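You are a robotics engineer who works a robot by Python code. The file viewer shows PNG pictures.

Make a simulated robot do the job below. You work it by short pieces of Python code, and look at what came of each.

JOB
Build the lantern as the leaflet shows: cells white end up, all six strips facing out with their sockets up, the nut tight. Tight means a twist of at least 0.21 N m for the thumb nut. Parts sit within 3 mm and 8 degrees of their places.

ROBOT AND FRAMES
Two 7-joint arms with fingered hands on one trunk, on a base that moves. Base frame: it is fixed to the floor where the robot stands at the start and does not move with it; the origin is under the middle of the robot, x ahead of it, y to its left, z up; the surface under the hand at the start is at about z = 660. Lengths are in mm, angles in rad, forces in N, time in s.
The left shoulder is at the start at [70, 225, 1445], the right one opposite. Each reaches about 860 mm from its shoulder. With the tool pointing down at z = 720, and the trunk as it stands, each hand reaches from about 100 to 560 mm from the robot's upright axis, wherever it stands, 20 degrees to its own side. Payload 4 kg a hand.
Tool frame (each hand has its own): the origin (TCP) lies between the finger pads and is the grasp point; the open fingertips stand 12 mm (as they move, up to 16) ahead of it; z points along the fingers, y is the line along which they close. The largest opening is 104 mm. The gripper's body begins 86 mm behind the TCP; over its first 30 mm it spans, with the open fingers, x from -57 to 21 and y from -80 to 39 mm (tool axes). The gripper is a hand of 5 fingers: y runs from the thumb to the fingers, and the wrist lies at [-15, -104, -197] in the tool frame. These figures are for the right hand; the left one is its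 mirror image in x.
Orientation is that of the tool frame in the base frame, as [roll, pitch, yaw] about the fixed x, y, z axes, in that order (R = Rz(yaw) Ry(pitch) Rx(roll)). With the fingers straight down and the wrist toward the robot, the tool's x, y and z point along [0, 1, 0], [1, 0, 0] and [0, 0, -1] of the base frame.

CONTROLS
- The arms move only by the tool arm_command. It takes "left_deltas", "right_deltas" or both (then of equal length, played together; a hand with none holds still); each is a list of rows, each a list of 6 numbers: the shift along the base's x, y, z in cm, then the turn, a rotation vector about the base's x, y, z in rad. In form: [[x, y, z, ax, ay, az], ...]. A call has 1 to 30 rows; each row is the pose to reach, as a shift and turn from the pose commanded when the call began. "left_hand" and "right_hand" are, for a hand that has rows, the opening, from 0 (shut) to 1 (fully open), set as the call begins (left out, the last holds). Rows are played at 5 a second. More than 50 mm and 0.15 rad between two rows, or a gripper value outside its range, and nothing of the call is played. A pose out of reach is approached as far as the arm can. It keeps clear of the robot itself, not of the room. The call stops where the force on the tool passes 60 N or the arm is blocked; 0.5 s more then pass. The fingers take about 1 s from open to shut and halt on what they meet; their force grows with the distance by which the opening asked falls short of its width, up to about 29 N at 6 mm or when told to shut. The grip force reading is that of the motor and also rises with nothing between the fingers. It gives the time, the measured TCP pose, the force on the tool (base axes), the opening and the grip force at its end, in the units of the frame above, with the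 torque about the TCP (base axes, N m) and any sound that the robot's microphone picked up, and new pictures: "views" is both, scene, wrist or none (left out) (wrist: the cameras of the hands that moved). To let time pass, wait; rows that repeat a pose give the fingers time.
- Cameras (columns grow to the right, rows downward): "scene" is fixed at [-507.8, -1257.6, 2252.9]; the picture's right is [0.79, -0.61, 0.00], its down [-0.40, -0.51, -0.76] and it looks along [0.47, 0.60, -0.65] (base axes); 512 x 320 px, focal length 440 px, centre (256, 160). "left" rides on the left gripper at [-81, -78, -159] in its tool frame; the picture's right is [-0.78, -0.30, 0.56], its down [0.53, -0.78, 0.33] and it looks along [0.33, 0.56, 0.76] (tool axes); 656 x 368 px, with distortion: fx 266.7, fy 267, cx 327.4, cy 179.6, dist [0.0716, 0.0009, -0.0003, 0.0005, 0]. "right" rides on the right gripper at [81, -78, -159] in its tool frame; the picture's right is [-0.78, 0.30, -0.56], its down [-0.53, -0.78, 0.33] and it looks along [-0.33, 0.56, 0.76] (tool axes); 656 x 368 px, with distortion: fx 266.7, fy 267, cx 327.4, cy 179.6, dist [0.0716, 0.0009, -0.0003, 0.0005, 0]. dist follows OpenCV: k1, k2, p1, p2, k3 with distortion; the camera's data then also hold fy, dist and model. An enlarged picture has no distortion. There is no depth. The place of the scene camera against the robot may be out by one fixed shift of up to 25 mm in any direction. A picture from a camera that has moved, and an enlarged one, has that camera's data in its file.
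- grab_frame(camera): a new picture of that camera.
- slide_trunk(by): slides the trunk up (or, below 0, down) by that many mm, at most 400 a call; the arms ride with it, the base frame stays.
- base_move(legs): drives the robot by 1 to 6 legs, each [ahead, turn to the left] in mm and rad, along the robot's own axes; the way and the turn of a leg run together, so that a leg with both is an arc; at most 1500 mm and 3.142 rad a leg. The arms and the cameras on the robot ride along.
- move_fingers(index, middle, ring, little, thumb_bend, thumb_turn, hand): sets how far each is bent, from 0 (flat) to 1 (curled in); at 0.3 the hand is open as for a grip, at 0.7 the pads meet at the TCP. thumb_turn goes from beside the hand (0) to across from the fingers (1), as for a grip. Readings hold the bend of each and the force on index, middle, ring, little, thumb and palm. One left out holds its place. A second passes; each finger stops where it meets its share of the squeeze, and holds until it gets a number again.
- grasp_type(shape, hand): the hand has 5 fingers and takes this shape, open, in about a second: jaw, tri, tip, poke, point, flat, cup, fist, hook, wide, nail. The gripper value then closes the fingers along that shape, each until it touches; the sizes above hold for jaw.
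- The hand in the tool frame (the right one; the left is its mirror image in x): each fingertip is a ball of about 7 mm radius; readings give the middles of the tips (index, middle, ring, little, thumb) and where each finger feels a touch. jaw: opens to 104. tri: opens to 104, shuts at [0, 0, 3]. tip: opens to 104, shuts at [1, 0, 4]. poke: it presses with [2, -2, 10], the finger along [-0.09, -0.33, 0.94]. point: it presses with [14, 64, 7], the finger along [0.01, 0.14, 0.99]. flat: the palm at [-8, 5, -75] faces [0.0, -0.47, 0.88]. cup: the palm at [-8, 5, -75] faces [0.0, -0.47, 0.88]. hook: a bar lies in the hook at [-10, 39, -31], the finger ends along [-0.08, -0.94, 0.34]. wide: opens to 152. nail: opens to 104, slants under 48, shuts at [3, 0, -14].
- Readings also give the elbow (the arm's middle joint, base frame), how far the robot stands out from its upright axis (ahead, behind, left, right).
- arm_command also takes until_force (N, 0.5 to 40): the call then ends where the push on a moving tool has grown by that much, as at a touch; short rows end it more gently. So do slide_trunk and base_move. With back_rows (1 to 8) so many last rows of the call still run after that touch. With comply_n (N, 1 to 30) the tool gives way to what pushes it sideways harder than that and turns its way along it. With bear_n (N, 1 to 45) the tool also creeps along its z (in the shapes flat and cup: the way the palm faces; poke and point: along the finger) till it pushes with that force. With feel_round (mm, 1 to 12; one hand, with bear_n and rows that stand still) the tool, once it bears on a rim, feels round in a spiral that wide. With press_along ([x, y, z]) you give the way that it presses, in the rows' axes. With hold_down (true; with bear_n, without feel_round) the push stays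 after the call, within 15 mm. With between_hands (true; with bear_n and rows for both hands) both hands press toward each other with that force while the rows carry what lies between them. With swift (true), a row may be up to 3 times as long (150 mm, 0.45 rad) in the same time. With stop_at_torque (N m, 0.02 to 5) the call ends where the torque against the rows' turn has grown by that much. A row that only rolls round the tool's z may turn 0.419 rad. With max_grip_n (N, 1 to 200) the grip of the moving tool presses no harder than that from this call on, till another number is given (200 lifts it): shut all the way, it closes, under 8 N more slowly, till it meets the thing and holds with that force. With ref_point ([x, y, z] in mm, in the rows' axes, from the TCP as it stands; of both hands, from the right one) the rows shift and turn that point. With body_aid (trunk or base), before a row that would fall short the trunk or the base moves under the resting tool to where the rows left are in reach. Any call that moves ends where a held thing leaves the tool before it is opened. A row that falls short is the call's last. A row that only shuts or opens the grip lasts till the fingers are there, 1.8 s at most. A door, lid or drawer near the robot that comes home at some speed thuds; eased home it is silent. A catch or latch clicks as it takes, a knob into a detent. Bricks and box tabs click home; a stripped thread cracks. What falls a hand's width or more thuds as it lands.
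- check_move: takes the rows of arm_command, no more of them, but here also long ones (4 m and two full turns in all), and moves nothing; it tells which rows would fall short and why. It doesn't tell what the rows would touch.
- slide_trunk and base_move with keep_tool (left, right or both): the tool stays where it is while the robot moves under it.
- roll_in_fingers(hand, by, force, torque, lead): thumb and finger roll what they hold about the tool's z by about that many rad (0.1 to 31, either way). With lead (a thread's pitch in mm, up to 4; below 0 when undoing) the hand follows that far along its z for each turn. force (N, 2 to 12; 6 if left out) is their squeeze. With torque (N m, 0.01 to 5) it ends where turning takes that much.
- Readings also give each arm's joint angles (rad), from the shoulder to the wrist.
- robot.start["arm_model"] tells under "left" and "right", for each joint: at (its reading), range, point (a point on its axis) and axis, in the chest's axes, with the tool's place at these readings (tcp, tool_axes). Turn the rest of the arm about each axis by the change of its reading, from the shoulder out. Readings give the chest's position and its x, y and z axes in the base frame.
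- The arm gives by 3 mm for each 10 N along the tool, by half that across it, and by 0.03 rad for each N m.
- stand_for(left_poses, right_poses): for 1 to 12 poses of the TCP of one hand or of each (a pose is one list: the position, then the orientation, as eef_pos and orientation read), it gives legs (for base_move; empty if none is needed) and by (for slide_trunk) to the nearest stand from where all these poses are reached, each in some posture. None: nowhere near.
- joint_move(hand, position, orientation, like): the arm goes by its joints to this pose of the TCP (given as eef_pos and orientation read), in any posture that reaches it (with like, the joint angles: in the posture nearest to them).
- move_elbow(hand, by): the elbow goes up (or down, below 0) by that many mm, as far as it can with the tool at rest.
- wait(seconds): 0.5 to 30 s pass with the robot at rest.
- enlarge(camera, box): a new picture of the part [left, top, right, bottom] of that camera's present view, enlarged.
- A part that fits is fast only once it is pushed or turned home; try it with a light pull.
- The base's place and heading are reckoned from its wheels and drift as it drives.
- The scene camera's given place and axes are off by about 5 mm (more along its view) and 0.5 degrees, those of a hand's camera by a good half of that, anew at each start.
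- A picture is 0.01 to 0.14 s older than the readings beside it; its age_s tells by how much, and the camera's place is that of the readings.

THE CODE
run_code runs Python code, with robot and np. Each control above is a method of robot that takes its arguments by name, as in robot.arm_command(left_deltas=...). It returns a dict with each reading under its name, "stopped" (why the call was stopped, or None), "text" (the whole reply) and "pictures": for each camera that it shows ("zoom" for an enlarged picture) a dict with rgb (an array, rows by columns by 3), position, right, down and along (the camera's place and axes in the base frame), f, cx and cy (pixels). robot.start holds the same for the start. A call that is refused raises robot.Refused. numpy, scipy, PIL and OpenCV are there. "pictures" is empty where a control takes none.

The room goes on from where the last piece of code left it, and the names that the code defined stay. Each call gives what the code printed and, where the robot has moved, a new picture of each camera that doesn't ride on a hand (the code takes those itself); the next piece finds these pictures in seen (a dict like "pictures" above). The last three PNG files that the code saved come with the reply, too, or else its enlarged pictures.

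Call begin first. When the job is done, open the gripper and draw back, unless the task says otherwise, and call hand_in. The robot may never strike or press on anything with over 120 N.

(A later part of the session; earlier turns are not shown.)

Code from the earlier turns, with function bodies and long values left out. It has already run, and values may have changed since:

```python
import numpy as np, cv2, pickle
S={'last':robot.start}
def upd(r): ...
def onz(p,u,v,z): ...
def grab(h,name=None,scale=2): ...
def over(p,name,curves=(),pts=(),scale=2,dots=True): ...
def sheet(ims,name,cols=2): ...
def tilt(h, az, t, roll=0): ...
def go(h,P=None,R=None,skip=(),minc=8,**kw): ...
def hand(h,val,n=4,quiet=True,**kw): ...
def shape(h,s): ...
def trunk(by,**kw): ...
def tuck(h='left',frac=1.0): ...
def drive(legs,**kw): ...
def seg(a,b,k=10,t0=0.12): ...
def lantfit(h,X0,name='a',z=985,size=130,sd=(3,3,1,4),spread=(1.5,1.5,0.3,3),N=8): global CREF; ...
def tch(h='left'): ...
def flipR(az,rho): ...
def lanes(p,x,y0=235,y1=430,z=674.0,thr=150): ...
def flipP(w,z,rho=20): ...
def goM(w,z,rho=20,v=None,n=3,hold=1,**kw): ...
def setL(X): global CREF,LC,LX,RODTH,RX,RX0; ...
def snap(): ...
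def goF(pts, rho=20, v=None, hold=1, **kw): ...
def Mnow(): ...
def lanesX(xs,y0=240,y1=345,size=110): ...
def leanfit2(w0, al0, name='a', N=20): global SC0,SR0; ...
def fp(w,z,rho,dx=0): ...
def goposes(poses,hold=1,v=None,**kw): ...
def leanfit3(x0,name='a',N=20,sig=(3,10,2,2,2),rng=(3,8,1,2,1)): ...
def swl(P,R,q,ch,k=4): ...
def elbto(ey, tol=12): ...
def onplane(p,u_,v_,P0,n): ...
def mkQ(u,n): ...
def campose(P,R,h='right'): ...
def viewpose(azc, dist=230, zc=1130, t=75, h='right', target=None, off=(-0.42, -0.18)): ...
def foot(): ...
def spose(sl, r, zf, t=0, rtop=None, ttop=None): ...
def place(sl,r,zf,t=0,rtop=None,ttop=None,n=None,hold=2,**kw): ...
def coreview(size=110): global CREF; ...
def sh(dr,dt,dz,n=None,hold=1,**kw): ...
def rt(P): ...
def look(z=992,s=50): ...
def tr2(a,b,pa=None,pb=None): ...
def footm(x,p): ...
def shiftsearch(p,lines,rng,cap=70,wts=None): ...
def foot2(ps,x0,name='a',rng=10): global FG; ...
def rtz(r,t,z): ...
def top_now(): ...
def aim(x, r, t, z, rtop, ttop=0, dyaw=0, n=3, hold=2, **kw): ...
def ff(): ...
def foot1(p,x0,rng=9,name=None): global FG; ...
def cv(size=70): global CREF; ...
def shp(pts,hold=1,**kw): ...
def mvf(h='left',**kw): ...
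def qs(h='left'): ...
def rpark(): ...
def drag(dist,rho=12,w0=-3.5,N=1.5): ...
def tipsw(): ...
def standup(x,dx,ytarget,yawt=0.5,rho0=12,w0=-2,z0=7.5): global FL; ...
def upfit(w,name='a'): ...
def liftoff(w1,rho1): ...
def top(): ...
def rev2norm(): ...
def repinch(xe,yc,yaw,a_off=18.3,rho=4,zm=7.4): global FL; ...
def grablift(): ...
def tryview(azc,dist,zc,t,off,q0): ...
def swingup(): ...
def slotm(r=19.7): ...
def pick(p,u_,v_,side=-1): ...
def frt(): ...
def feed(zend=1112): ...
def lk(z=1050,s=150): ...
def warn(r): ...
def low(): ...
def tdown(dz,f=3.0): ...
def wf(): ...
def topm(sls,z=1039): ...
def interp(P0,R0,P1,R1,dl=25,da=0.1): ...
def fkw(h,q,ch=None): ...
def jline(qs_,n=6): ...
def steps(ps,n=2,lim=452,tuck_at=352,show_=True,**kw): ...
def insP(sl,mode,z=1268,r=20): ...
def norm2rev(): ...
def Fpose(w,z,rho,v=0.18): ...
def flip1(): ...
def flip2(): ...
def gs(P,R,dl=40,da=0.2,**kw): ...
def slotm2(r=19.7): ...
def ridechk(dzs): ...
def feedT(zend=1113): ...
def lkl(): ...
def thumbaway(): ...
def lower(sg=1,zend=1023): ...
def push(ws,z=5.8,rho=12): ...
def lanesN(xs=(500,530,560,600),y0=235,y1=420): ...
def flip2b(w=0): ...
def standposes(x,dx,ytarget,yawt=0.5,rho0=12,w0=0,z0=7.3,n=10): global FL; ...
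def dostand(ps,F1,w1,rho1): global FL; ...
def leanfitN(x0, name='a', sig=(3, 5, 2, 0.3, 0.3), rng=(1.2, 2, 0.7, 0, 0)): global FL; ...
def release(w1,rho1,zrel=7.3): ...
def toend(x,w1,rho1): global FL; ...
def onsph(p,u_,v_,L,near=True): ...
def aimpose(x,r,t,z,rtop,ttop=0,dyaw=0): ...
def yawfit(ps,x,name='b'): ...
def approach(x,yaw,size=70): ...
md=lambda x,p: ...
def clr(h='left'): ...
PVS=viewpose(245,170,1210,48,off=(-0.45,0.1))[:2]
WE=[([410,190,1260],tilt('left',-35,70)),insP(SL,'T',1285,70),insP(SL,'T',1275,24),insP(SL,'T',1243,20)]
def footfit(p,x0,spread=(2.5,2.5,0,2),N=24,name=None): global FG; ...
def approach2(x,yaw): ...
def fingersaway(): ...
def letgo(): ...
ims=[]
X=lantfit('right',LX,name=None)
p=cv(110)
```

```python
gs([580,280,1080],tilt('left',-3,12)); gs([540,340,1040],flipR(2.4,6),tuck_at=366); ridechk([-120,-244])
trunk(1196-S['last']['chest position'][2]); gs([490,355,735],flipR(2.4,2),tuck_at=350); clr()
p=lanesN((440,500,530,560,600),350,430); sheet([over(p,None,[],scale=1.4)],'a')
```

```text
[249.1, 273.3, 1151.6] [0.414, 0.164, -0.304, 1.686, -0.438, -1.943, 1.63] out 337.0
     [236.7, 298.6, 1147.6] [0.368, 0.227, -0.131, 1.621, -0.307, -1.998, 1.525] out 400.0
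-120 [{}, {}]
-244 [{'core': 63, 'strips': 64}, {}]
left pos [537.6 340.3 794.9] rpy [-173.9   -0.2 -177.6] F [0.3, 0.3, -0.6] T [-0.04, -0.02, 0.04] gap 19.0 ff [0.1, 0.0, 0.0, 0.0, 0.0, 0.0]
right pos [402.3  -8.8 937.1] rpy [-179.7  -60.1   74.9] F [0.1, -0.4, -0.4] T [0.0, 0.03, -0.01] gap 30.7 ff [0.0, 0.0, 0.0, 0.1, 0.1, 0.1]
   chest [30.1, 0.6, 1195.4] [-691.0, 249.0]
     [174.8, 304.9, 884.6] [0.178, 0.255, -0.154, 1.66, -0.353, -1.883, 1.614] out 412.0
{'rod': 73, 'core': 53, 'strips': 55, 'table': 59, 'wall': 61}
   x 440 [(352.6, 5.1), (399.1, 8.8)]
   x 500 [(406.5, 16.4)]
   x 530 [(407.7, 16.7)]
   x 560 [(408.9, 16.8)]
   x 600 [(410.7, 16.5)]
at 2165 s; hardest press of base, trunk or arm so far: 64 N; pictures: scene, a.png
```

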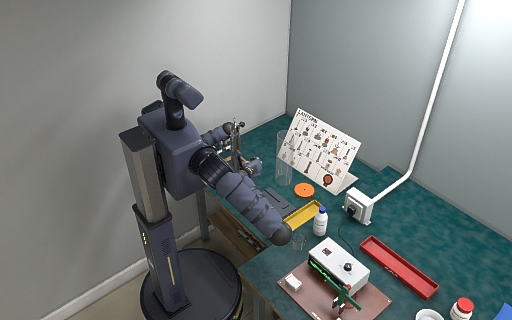

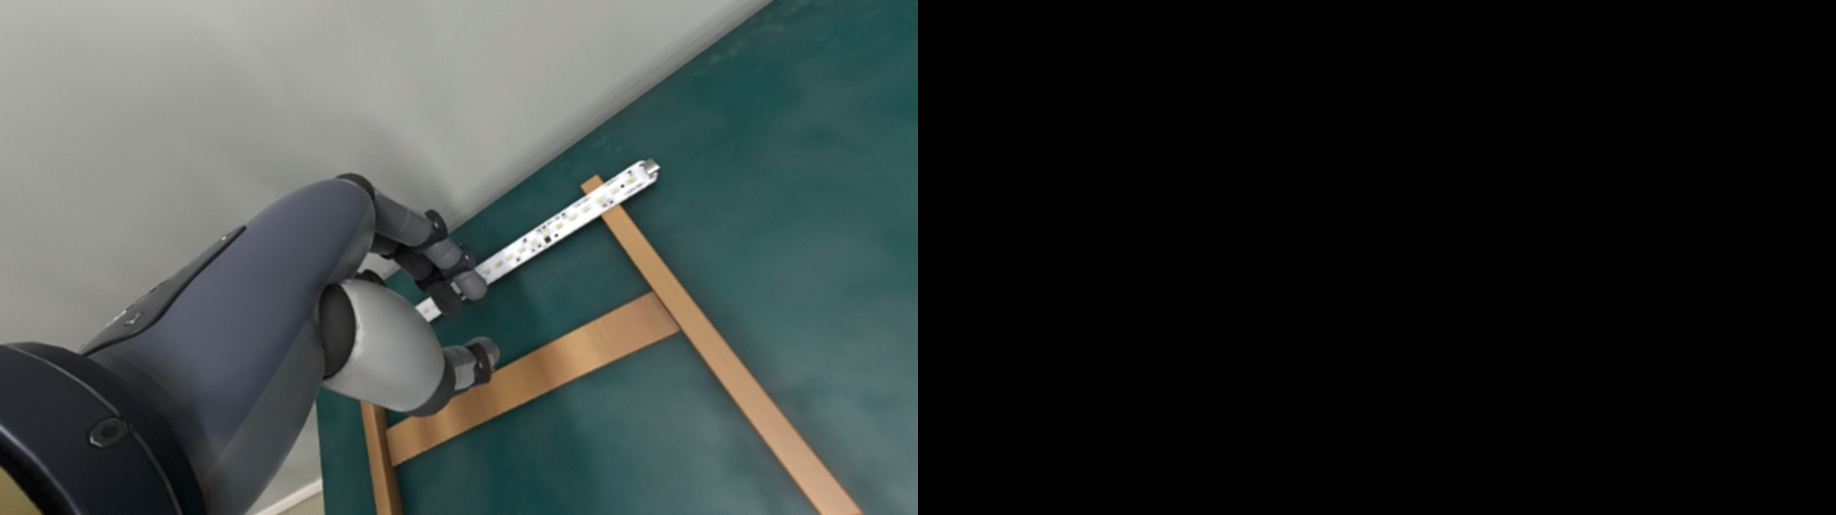

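```python
FL=dict(x=474,y=405.4,yaw=2.4,rev=False,v=0.42); ims=[]
hand('left',0.42,5); print(S['last']['left_fingertips'],S['last']['stands out'])
gs(*Fpose(0,30,0,v=0.42),tuck_at=345,until_force=4); Mnow()
gs(*Fpose(15.5,25,0,v=0.42),tuck_at=345,until_force=4); Mnow(); clr()
```

```text
[[-7.3, 29.2, 4.2], [9.4, 29.6, 4.2], [24.9, -6.9, -55.4], [36.0, -8.9, -61.3], [-0.3, -28.5, 2.7]] [488.0, 270.0, 420.0, 531.0]
     [158.1, 315.1, 881.8] [0.115, 0.286, -0.147, 1.628, -0.344, -1.789, 1.656] out 441.0
   F [[0.2, 29.4], [0.7, 29.3]] T [-57.4  31.1] ff [0.0, 0.0, 0.0, 0.0, 0.1, 0.0] F [-0.3  0.2  0.2]
Traceback (most recent call last):
  File "code503", line 4, in <module>
    gs(*Fpose(15.5,25,0,v=0.42),tuck_at=345,until_force=4); Mnow(); clr()
    ~~^^^^^^^^^^^^^^^^^^^^^^^^^^^^^^^^^^^^^^^^^^^^^^^^^^^^
  File "code420", line 2, in gs
    steps(interp(pos('left'),rot('left'),np.array(P,float),R,dl,da),n=2,show_=False,**kw); qs()
    ~~~~~^^^^^^^^^^^^^^^^^^^^^^^^^^^^^^^^^^^^^^^^^^^^^^^^^^^^^^^^^^^^^^^^^^^^^^^^^^^^^^^^
  File "code407", line 11, in steps
    if r['stands out'][2]>lim or r['left_elbow'][1]>378: raise RuntimeError('near wall')
                                                         ^^^^^^^^^^^^^^^^^^^^^^^^^^^^^^^
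RuntimeError: near wall
at 2170 s; hardest press of base, trunk or arm so far: 64 N; pictures: scene
```

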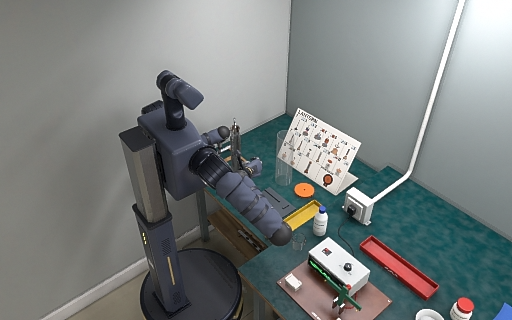

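```python
r=upd(robot.wait(seconds=0.5)); warn(r); Mnow(); qs(); clr(); print(r['left_finger forces'])
p=grab('left'); 
for uv in ((510,40),(440,90),(360,145)): print(onz(p,*uv,660.5).round())
sheet([over(p,None,[seg(np.array([450,474,660.5]),np.array([750,480.6,660.5]),30,0.0)],scale=1.4)],'a')
```

```text
F [[16.4, 24.9], [16.8, 25.0]] T [-41.3  26.3] ff [0.1, 0.0, 0.0, 0.1, 0.0, 0.0] F [-0.36 -0.02 -0.09]
     [154.6, 318.6, 883.4] [0.115, 0.305, -0.127, 1.604, -0.332, -1.763, 1.642] out 457.0
{'core': 79, 'table': 27, 'wall': 18}
[0.1, 0.0, 0.0, 0.1, 0.0, 0.0]
[638. 478. 660.]
[584. 475. 660.]
[505. 473. 660.]
at 2170 s; hardest press of base, trunk or arm so far: 64 N; pictures: scene, a.png
```

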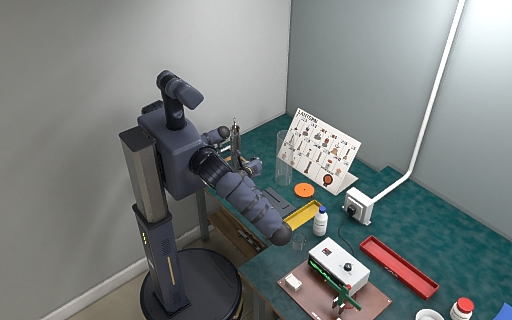

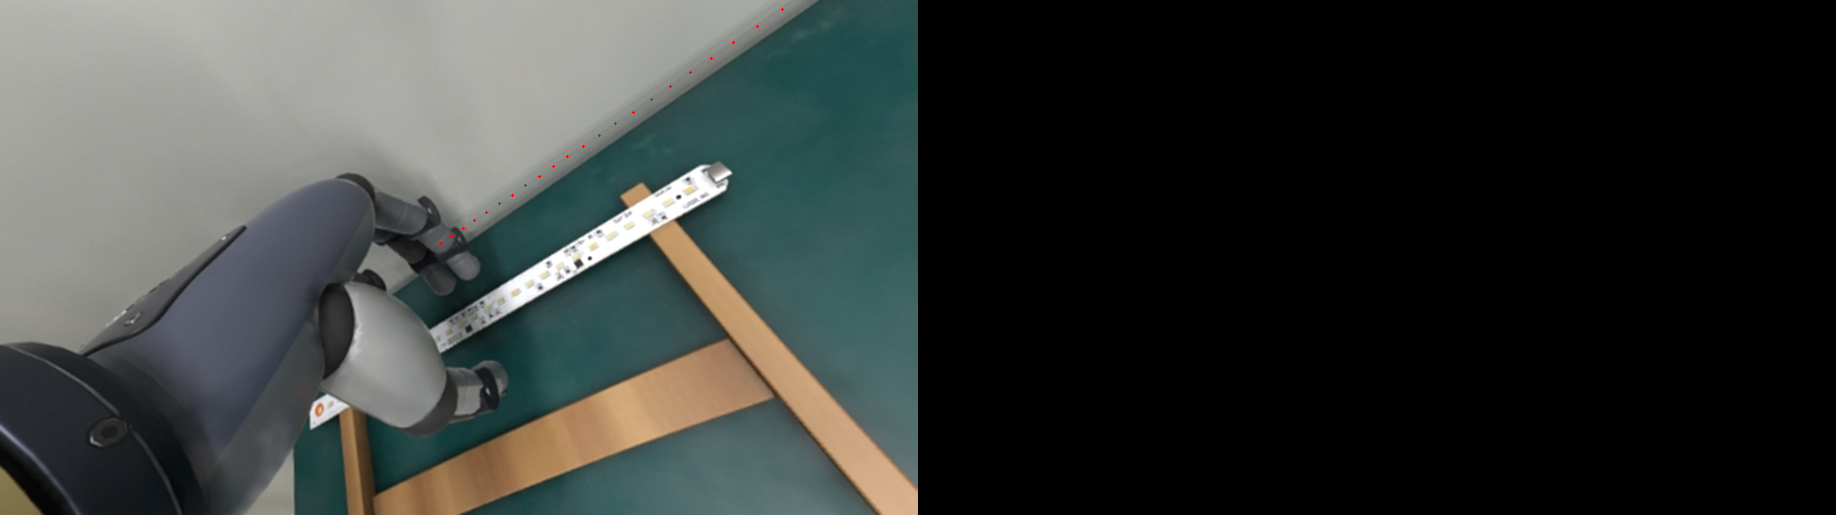

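```python
ims=[]
r=goF([(14,18),(14,12),(14,8),(14,5.8)],rho=0,hold=2,until_force=2.5); Mnow(); qs(); snap()
push(np.arange(10,-27,-6),rho=0); clr(); snap(); lanesN((440,500,530,560,600),300,430); sheet(ims,'a')
```

```text
F [[14.7, 6.4], [15.0, 6.5]] T [-43.    7.8] ff [0.0, 0.0, 0.0, 0.1, 0.0, 0.1] F [-0.02 -0.29  0.55]
     [154.1, 314.1, 882.3] [0.112, 0.29, -0.131, 1.548, -0.344, -1.716, 1.672] out 455.0
   F [[-25.8, 4.7], [-25.4, 4.6]] T [-83.5   6.5] ff [0.0, 0.1, 0.0, 0.0, 0.1, 0.0] F [-0.3  0.4 -0.9]
     [161.7, 294.2, 878.0] [0.117, 0.227, -0.178, 1.562, -0.394, -1.749, 1.705] out 416.0
{'rod': 60, 'cells': 80, 'core': 40, 'strips': 42, 'table': 6, 'wall': 60}
   x 440 [(346.9, 52.9)]
   x 500 [(366.0, 16.5)]
   x 530 [(366.4, 16.5)]
   x 560 [(366.9, 16.5)]
   x 600 [(367.4, 16.4)]
at 2174 s; hardest press of base, trunk or arm so far: 64 N; pictures: scene, a.png
```

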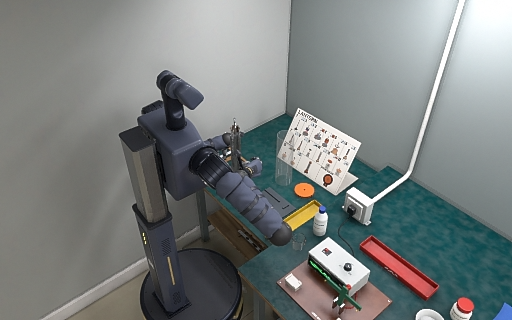

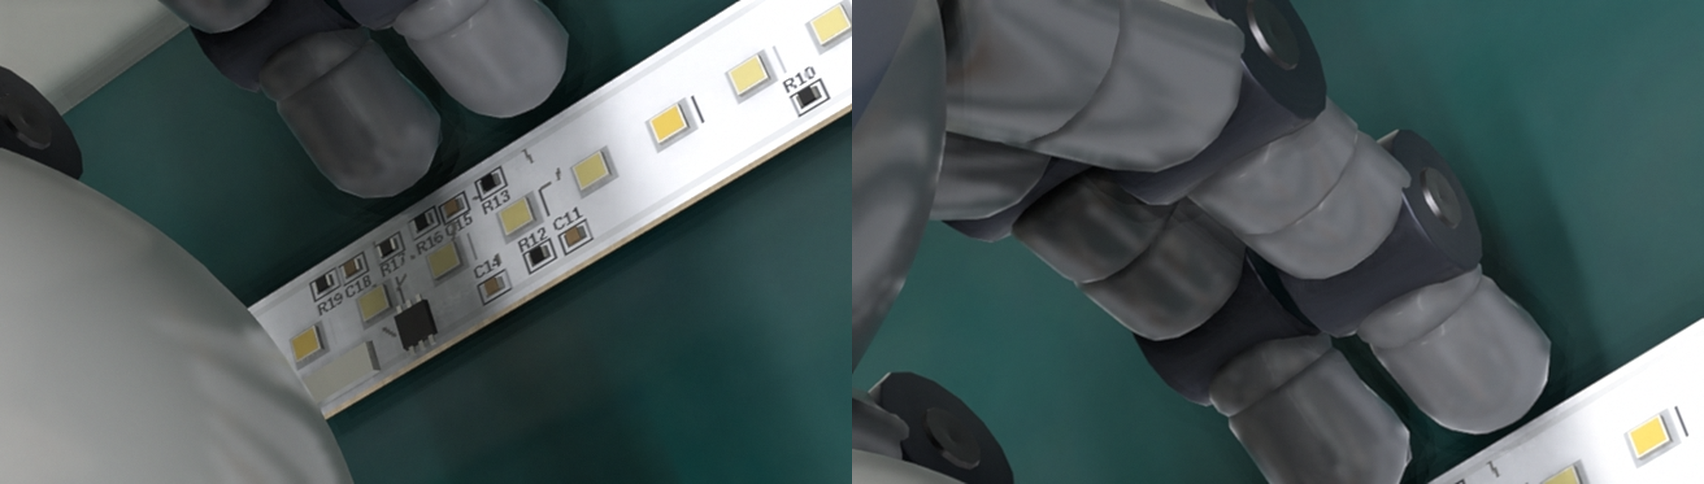

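```python
goF([(-22,6),(-21,14),(-21,22)],rho=0); FL=dict(x=474,y=365.6,yaw=1.5,rev=False,v=0.18)
hand('left',0.18,4); gs(*Fpose(18,22,13),tuck_at=366); goF([(17,14),(17,9),(16,5.8)],rho=13,until_force=2.5); Mnow(); elbto(335)
push(np.arange(12,-35,-6),rho=13); clr(); elbto(338,10)
push(np.arange(-40,-71,-6),rho=14); clr()
goF([(-68,6),(-66,12),(-66,25),(-66,35)],rho=14); lanesN((440,500,530,560,600),235,380); qs()
```

```text
[150.6, 319.5, 880.6] [0.096, 0.283, -0.014, 1.66, -0.141, -1.756, 1.555] out 431.0
   F [[16.6, 6.2], [15.0, 5.9]] T [-16.1  14.6] ff [0.0, 0.0, 0.0, 0.1, 0.0, 0.1] F [ 0.3 -0.2 -0.5]
   elbow [151.  310.6 880.1] -> [153. 337. 889.] by 8
   now [152.8, 323.1, 885.4] [470.0, 270.0, 429.0, 530.0]
   F [[-30.4, 5.2], [-30.2, 4.9]] T [-63.1  13.6] ff [0.0, 0.1, 0.0, 0.1, 0.0, 0.1] F [-0.1  0.  -1. ]
     [155.5, 299.5, 879.7] [0.108, 0.241, -0.126, 1.63, -0.164, -1.763, 1.663] out 383.0
{'rod': 75, 'core': 55, 'strips': 56, 'table': 7}
   elbow [155.5 299.5 879.7] -> [162. 341. 892.] by 14
   now [160.2, 341.5, 889.9] [476.0, 270.0, 411.0, 531.0]
   F [[-69.4, 5.9], [-69.1, 5.6]] T [-101.9   14.7] ff [0.1, 0.1, 0.1, 0.0, 0.1, 0.0] F [-0.1 -0.7  0.2]
     [165.7, 319.5, 887.1] [0.148, 0.305, -0.311, 1.646, -0.056, -1.815, 1.845] out 388.0
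{'rod': 40, 'base': 61, 'cells': 59, 'core': 20, 'strips': 21, 'table': 7, 'wall': 72}
   x 440 [(264.2, 12.5), (285.7, 8.6)]
   x 500 [(283.0, 16.7)]
   x 530 [(283.8, 16.7)]
   x 560 [(284.6, 16.7)]
   x 600 [(285.6, 16.7)]
     [166.0, 318.7, 886.7] [0.15, 0.319, -0.283, 1.728, -0.042, -1.89, 1.826] out 392.0
at 2186 s; hardest press of base, trunk or arm so far: 64 N; pictures: scene
```

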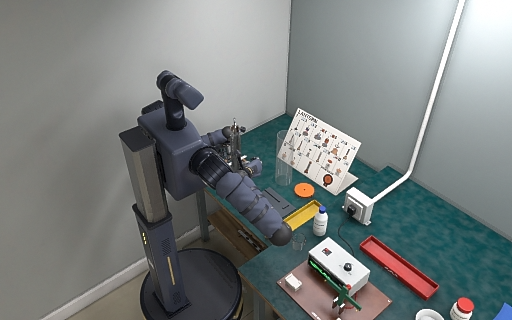

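```python
FL=dict(x=520,y=283.5,yaw=1.5,rev=False,v=0.24); ims=[]
gs(*flipP(0,36,12),tuck_at=366); clr(); flip1(); clr(); qs(); sheet(ims,'a')
x=leanfit3([-2,35,0,0,0],name='b',sig=(3,10,2,1,1),rng=(3,10,1,0.5,0.5)); print(x)
```

```text
[212.3, 311.8, 897.5] [0.295, 0.286, -0.335, 1.541, -0.063, -1.862, 1.819] out 381.0
{'rod': 56, 'core': 36, 'strips': 37, 'table': 33, 'wall': 80}
   F [[18.0, -3.1], [17.5, -3.3]] T [-22.2   6.2] ff [0.1, 0.0, 0.0, 0.0, 0.0, 0.0] F [0.51 0.05 0.27]
   F [[13.3, -2.3], [13.1, -3.1]] T [-15.7   4.7] ff [0.1, 0.2, 0.1, 0.0, 0.5, 0.0] F [0.05 0.02 0.69]
STOPPED stopped in row 4 (left hand): the held thing left the tool; the commanded pose is now the measured one
   F [[11.5, -3.1], [11.2, -2.7]] T [-15.6   4.4] ff [0.1, 0.1, 0.0, 0.0, 0.0, 0.0] F [ 0.13 -0.15  0.44]
{'rod': 56, 'base': 77, 'cells': 68, 'core': 36, 'strips': 38, 'table': -2}
     [207.6, 304.2, 895.6] [0.283, 0.267, -0.34, 1.442, -0.08, -1.758, 1.838] out 375.0
   scores [4397, 3337, 3315, 2678, 2066, 1930]
   edgefit [-7.3  24.33  0.68  0.25 -0.17] inl [24, 24, 0, 0, 0, 0, 20, 5]
[-7.3  24.33  0.68  0.25 -0.17]
at 2195 s; hardest press of base, trunk or arm so far: 64 N; pictures: scene, a.png, b.png
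```

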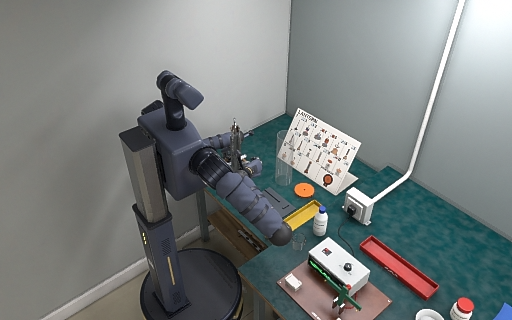

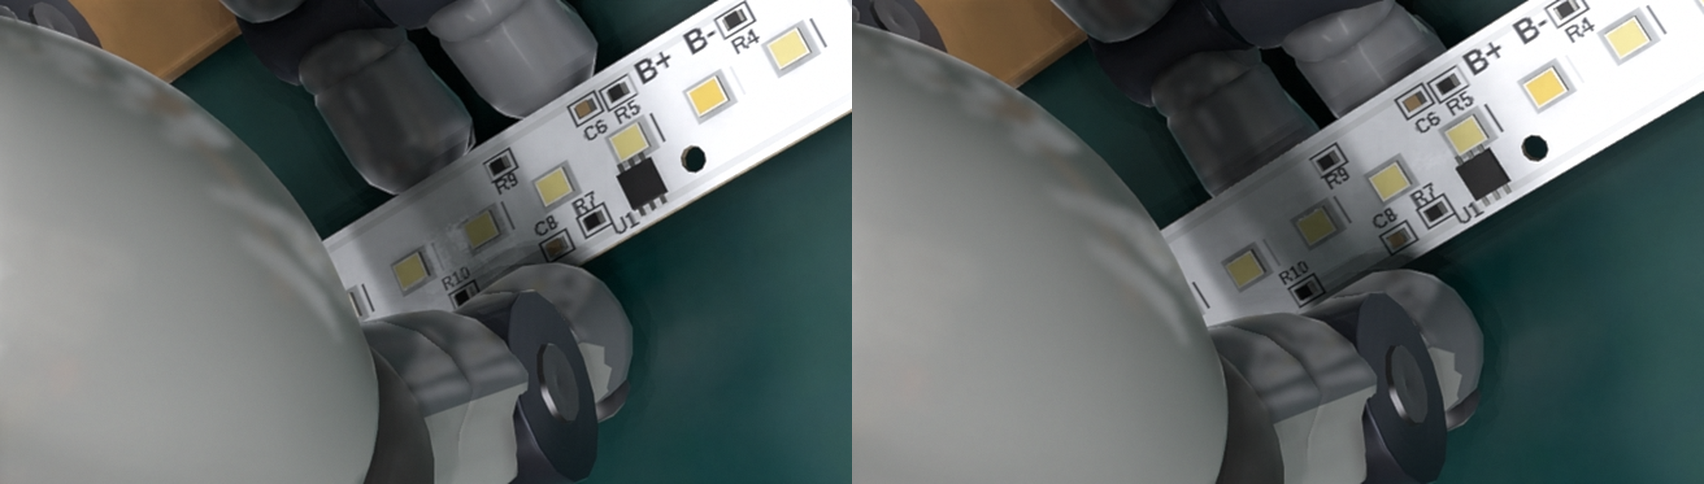

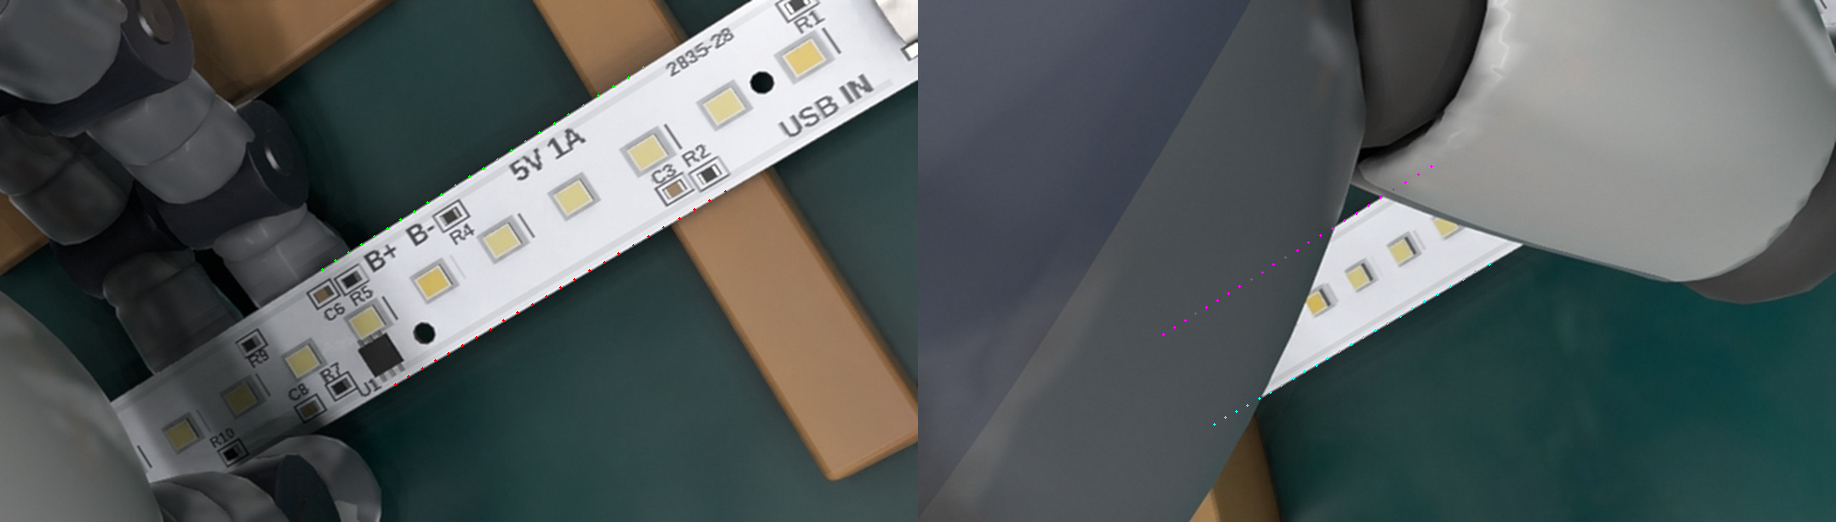

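```python
ims=[]; hand('left',0.07,4); Mnow(); snap()
x=leanfit3([-4,40,0.7,0,0],name='b',sig=(3,10,2,1,1),rng=(3,10,1,0.5,0.5)); print(x); sheet(ims,'a')
```

```text
F [[11.4, -3.0], [11.1, -2.6]] T [-14.    4.1] ff [0.2, 0.0, 0.0, 0.1, 0.2, 0.0] F [-0.09  0.03  0.1 ]
   scores [4338, 4304, 3453, 3416, 3344, 3318]
   edgefit [-7.47 28.44  0.64  1.1  -0.45] inl [24, 24, 0, 0, 0, 0, 19, 5]
[-7.47 28.44  0.64  1.1  -0.45]
at 2201 s; hardest press of base, trunk or arm so far: 64 N; pictures: scene, b.png, a.png
```

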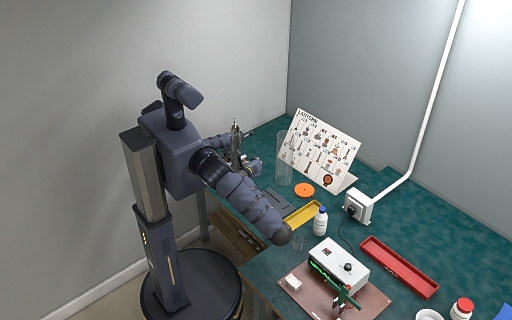

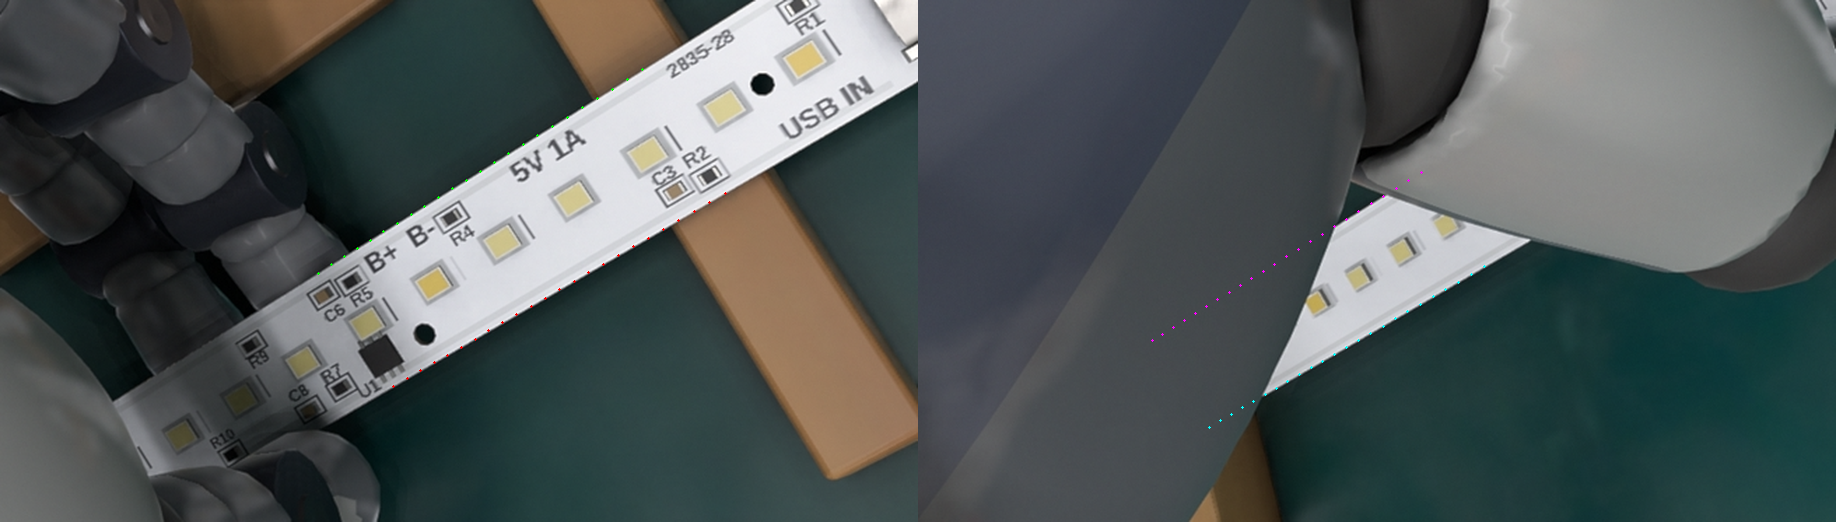

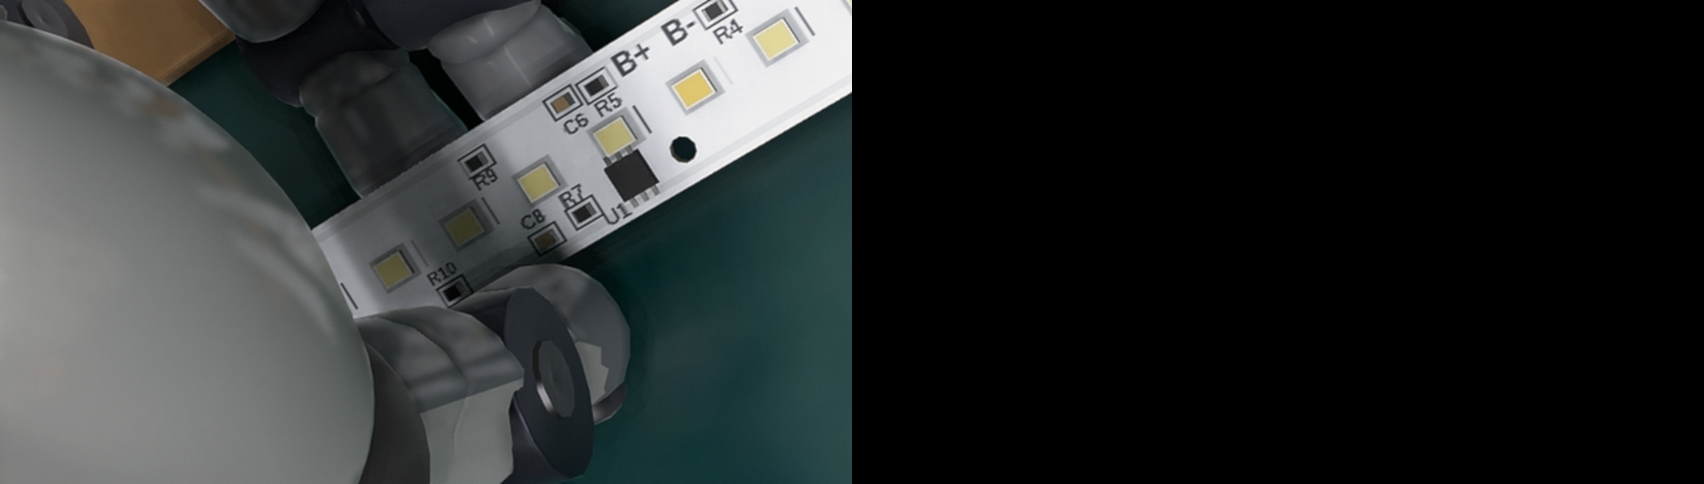

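```python
ims=[]; hand('left',0.04,5); Mnow(); snap()
x=leanfit3([-3,42,0.7,0,0],name='b',sig=(3,10,2,1,1),rng=(3,10,1,0.5,0.5)); print(x); sheet(ims,'a')
```

```text
F [[11.4, -3.0], [11.1, -2.6]] T [-14.    4.1] ff [0.1, 0.0, 0.1, 0.0, 0.1, 0.0] F [-0.02 -0.07 -0.02]
   scores [4346, 4343, 3521, 3327, 3311, 3295]
   edgefit [-7.38 27.    0.65  0.71 -0.57] inl [24, 24, 0, 0, 0, 0, 19, 4]
[-7.38 27.    0.65  0.71 -0.57]
at 2207 s; hardest press of base, trunk or arm so far: 64 N; pictures: scene, b.png, a.png
```

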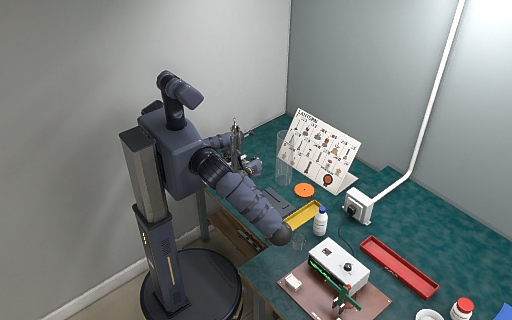

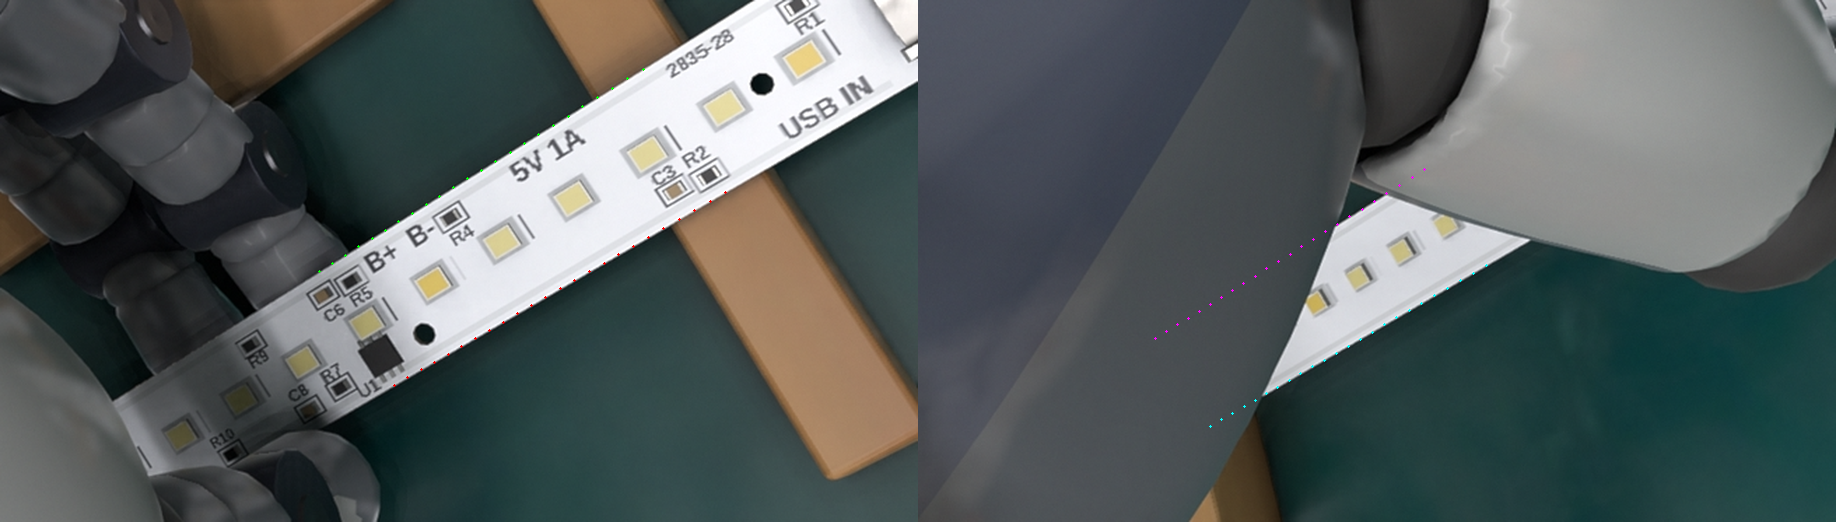

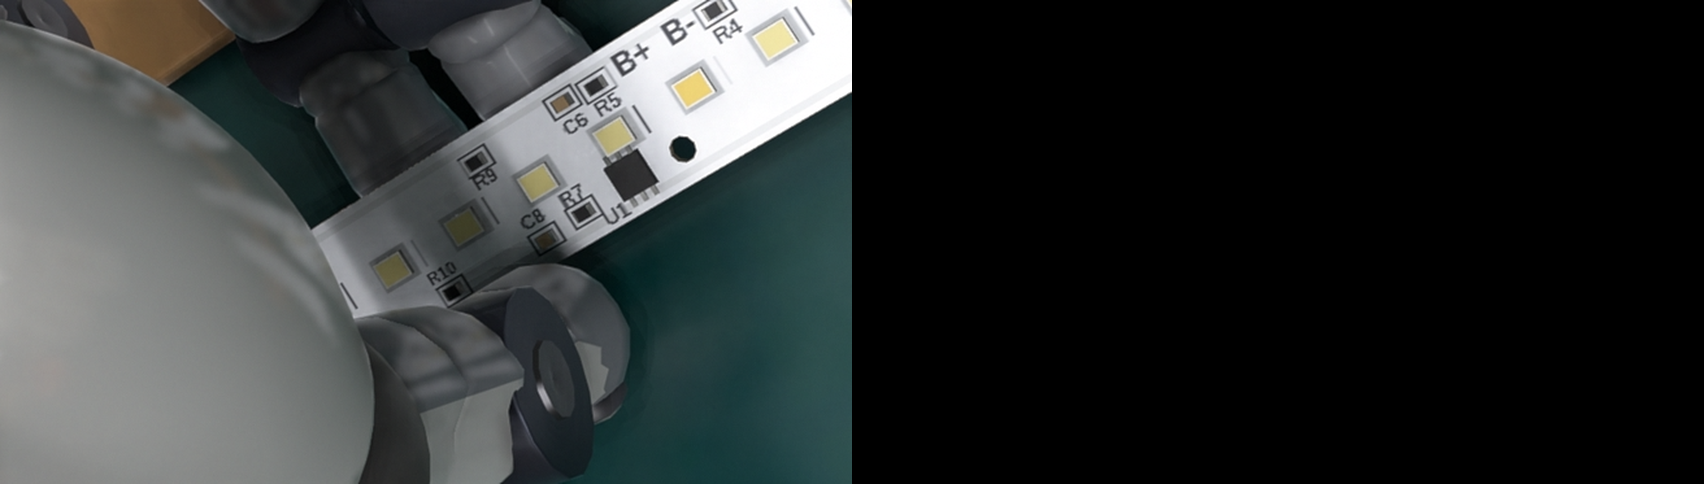

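```python
ims=[]; goM(-1,1.5,12); Mnow(); goM(-2,3,12); Mnow(); snap()
x=leanfit3([-6,42,0.7,0,0],name='b',sig=(3,10,2,1,1),rng=(3,10,1,0.5,0.5)); print(x); sheet(ims,'a')
```

```text
F [[12.6, -2.1], [12.4, -1.7]] T [-12.8   5. ] ff [0.0, 0.0, 0.0, 0.0, 0.0, 0.0] F [ 0.1  0.4 -0.1]
   F [[10.8, -0.5], [10.5, -0.1]] T [-14.6   6.6] ff [0.0, 0.0, 0.0, 0.0, 0.1, 0.1] F [-0.3 -0.7  0.2]
   scores [4447, 4435, 4419, 4407, 4393, 3524]
   edgefit [-8.36 23.62  0.18 -0.32 -0.67] inl [24, 24, 0, 0, 0, 0, 21, 5]
[-8.36 23.62  0.18 -0.32 -0.67]
at 2209 s; hardest press of base, trunk or arm so far: 64 N; pictures: scene, b.png, a.png
```

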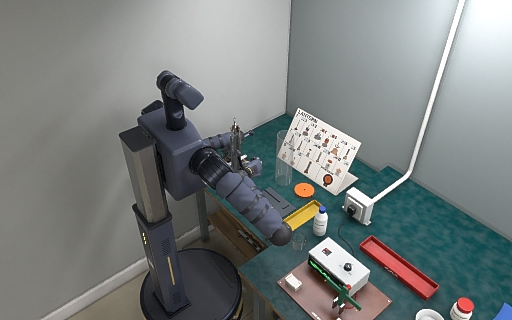

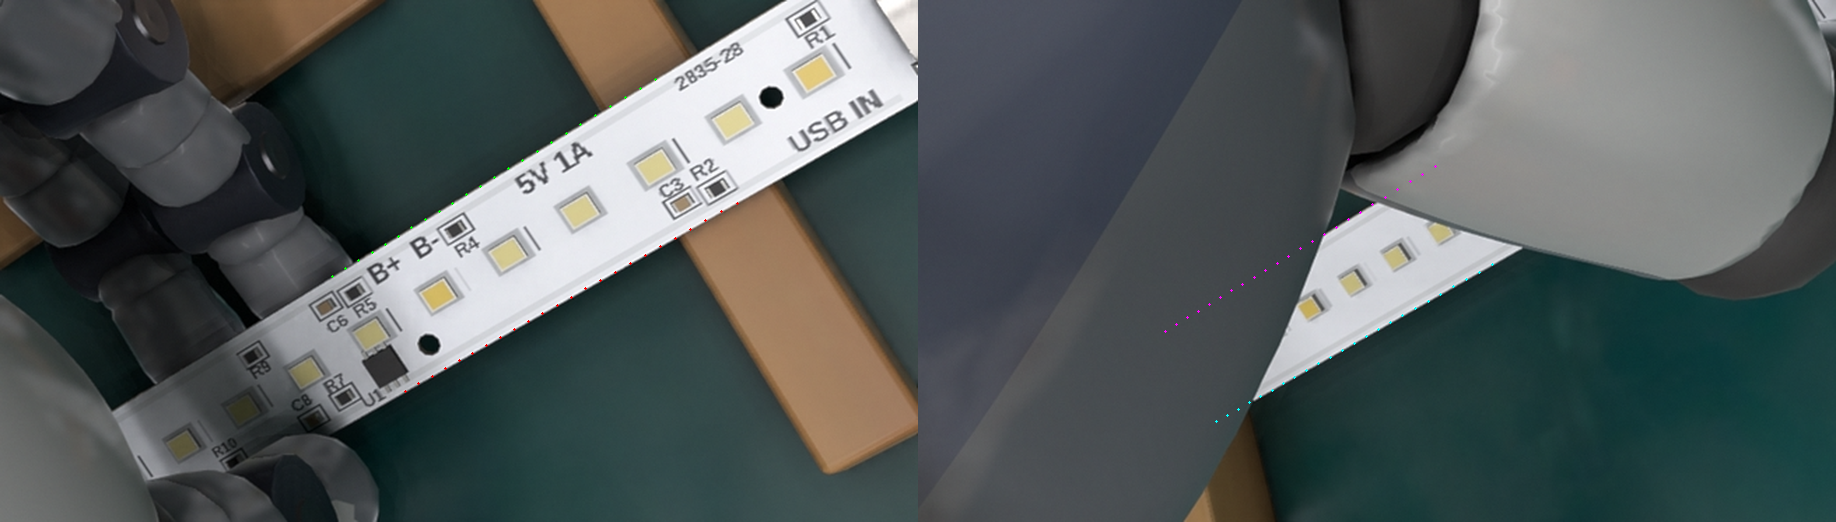

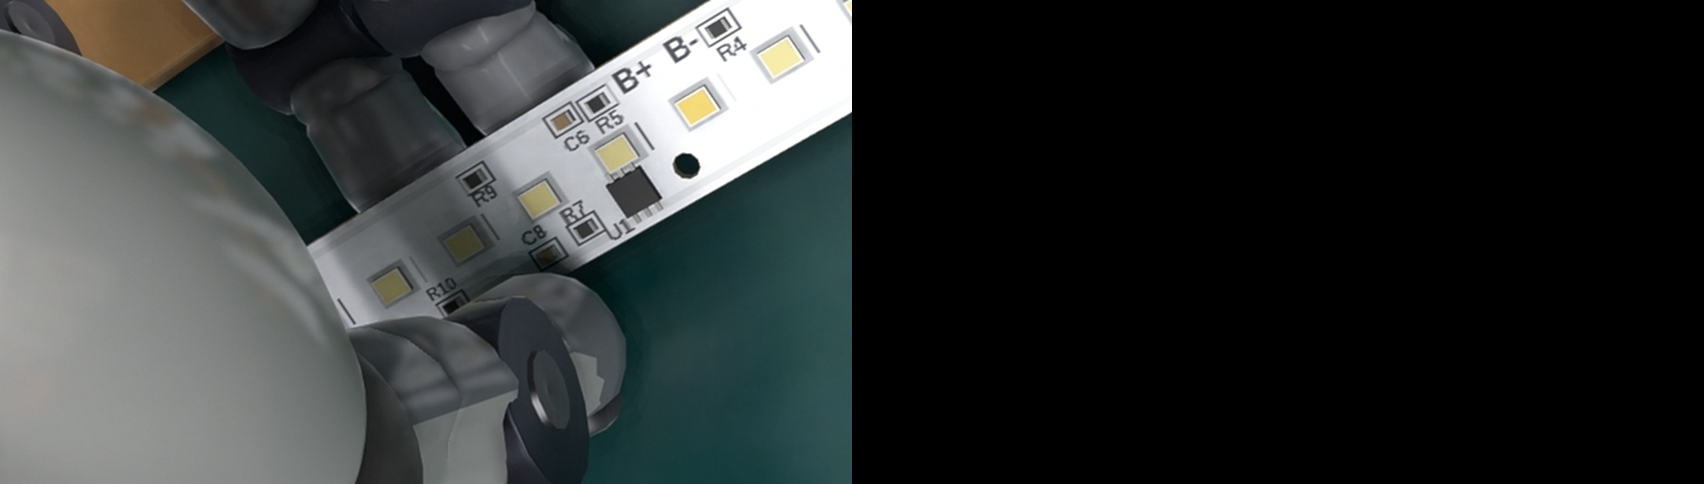

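```python
ims=[]; goM(-3,0,12); Mnow(); hand('left',0.15,4,max_grip_n=7); goM(-3,-0.3,12,n=1,hold=2); Mnow(); snap()
hand('left',0.09,4); Mnow(); snap()
x=leanfit3([-5,40,0.3,0,0],name='b',sig=(3,10,2,1,1),rng=(4,12,1,0.5,0.5),N=30); print(x); sheet(ims,'a')
```

```text
F [[8.5, -2.4], [8.4, -2.0]] T [-16.8   4.7] ff [0.1, 0.0, 0.0, 0.1, 0.1, 0.0] F [-0.2 -0.3 -0.4]
   F [[11.9, -4.0], [11.6, -3.7]] T [-18.2   3.7] ff [0.0, 0.1, 0.1, 0.0, 0.1, 0.1] F [-0.02 -0.03 -0.07]
   F [[6.5, -1.5], [6.7, -0.8]] T [-6.5  4.9] ff [0.6, 0.8, 0.0, 0.0, 1.4, 0.0] F [0.14 0.16 0.3 ]
   scores [4318, 2925, 2714, 2643, 2331, 2315]
   edgefit [-0.72 68.28  2.94  0.03 -0.58] inl [24, 24, 0, 0, 0, 0, 18, 5]
[-0.72 68.28  2.94  0.03 -0.58]
at 2215 s; hardest press of base, trunk or arm so far: 64 N; pictures: scene, b.png, a.png
```

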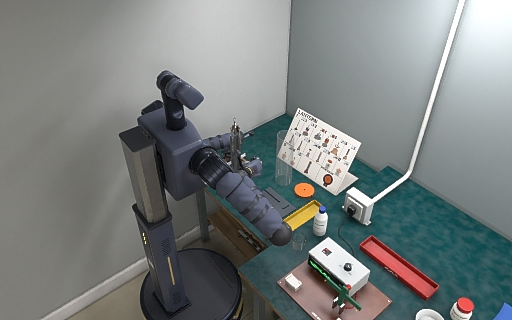

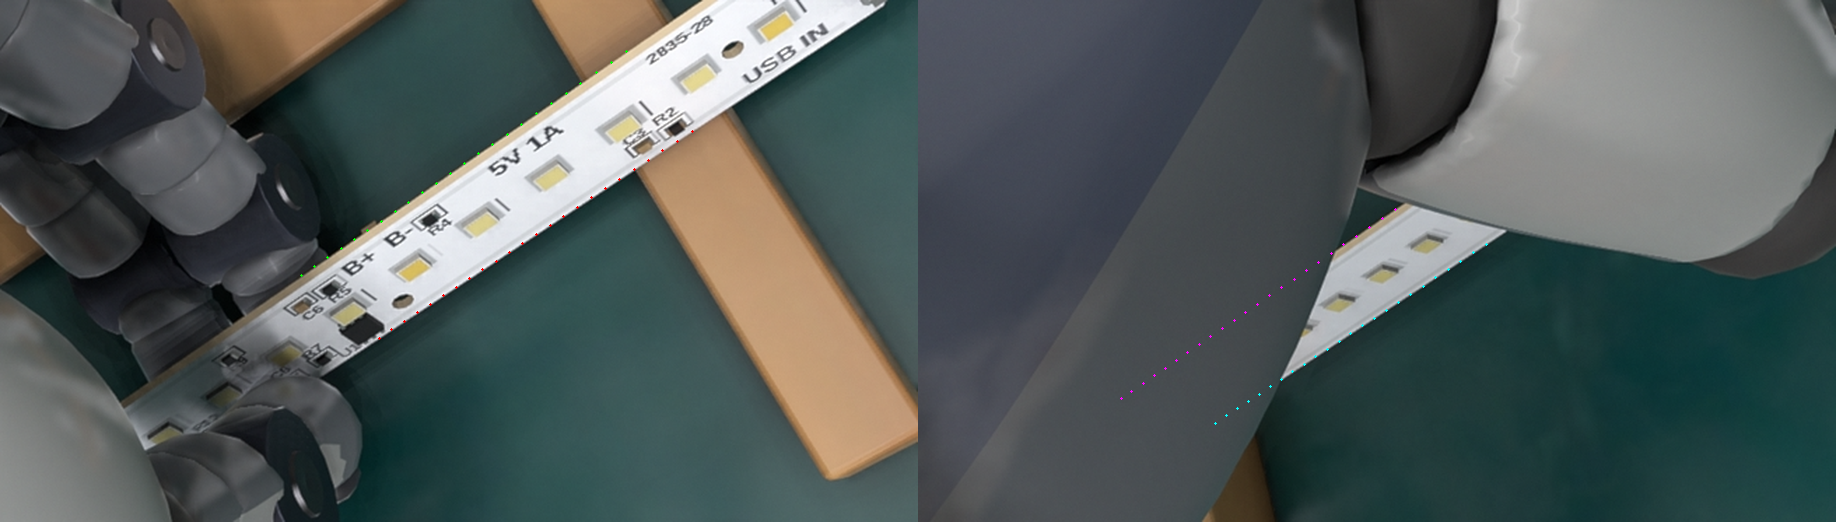

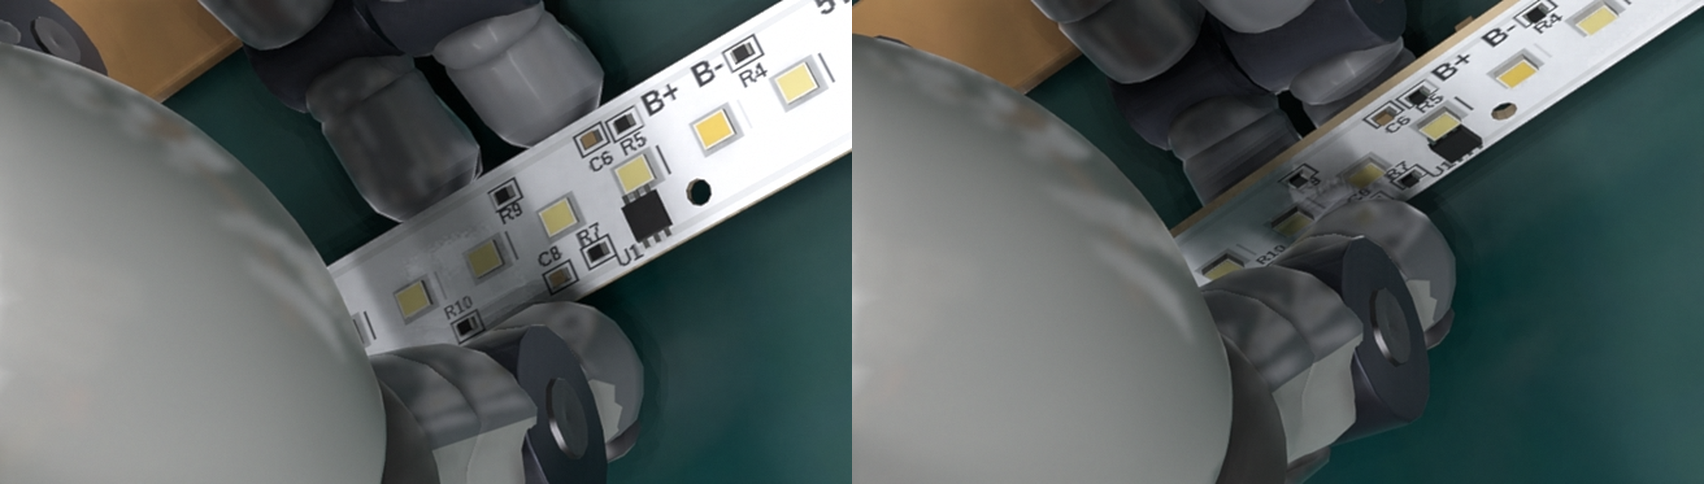

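```python
ims=[]; hand('left',0.0,2,max_grip_n=3); hand('left',0.1,5); Mnow(); snap()
x=leanfit3([-1,55,2.9,0,0],name='b',sig=(3,10,2,1,1),rng=(2,10,1,0.5,0.5),N=20); print(x); sheet(ims,'a')
```

```text
F [[8.4, -1.9], [9.3, -2.2]] T [-14.9   3. ] ff [0.0, 0.1, 0.0, 0.0, 0.1, 0.1] F [0.03 0.05 0.19]
   scores [4189, 4175, 4086, 3345, 3299, 3203]
   edgefit [-3.49 41.08  1.92 -0.13 -0.04] inl [24, 24, 0, 0, 0, 0, 18, 3]
[-3.49 41.08  1.92 -0.13 -0.04]
at 2217 s; hardest press of base, trunk or arm so far: 64 N; pictures: scene, b.png, a.png
```

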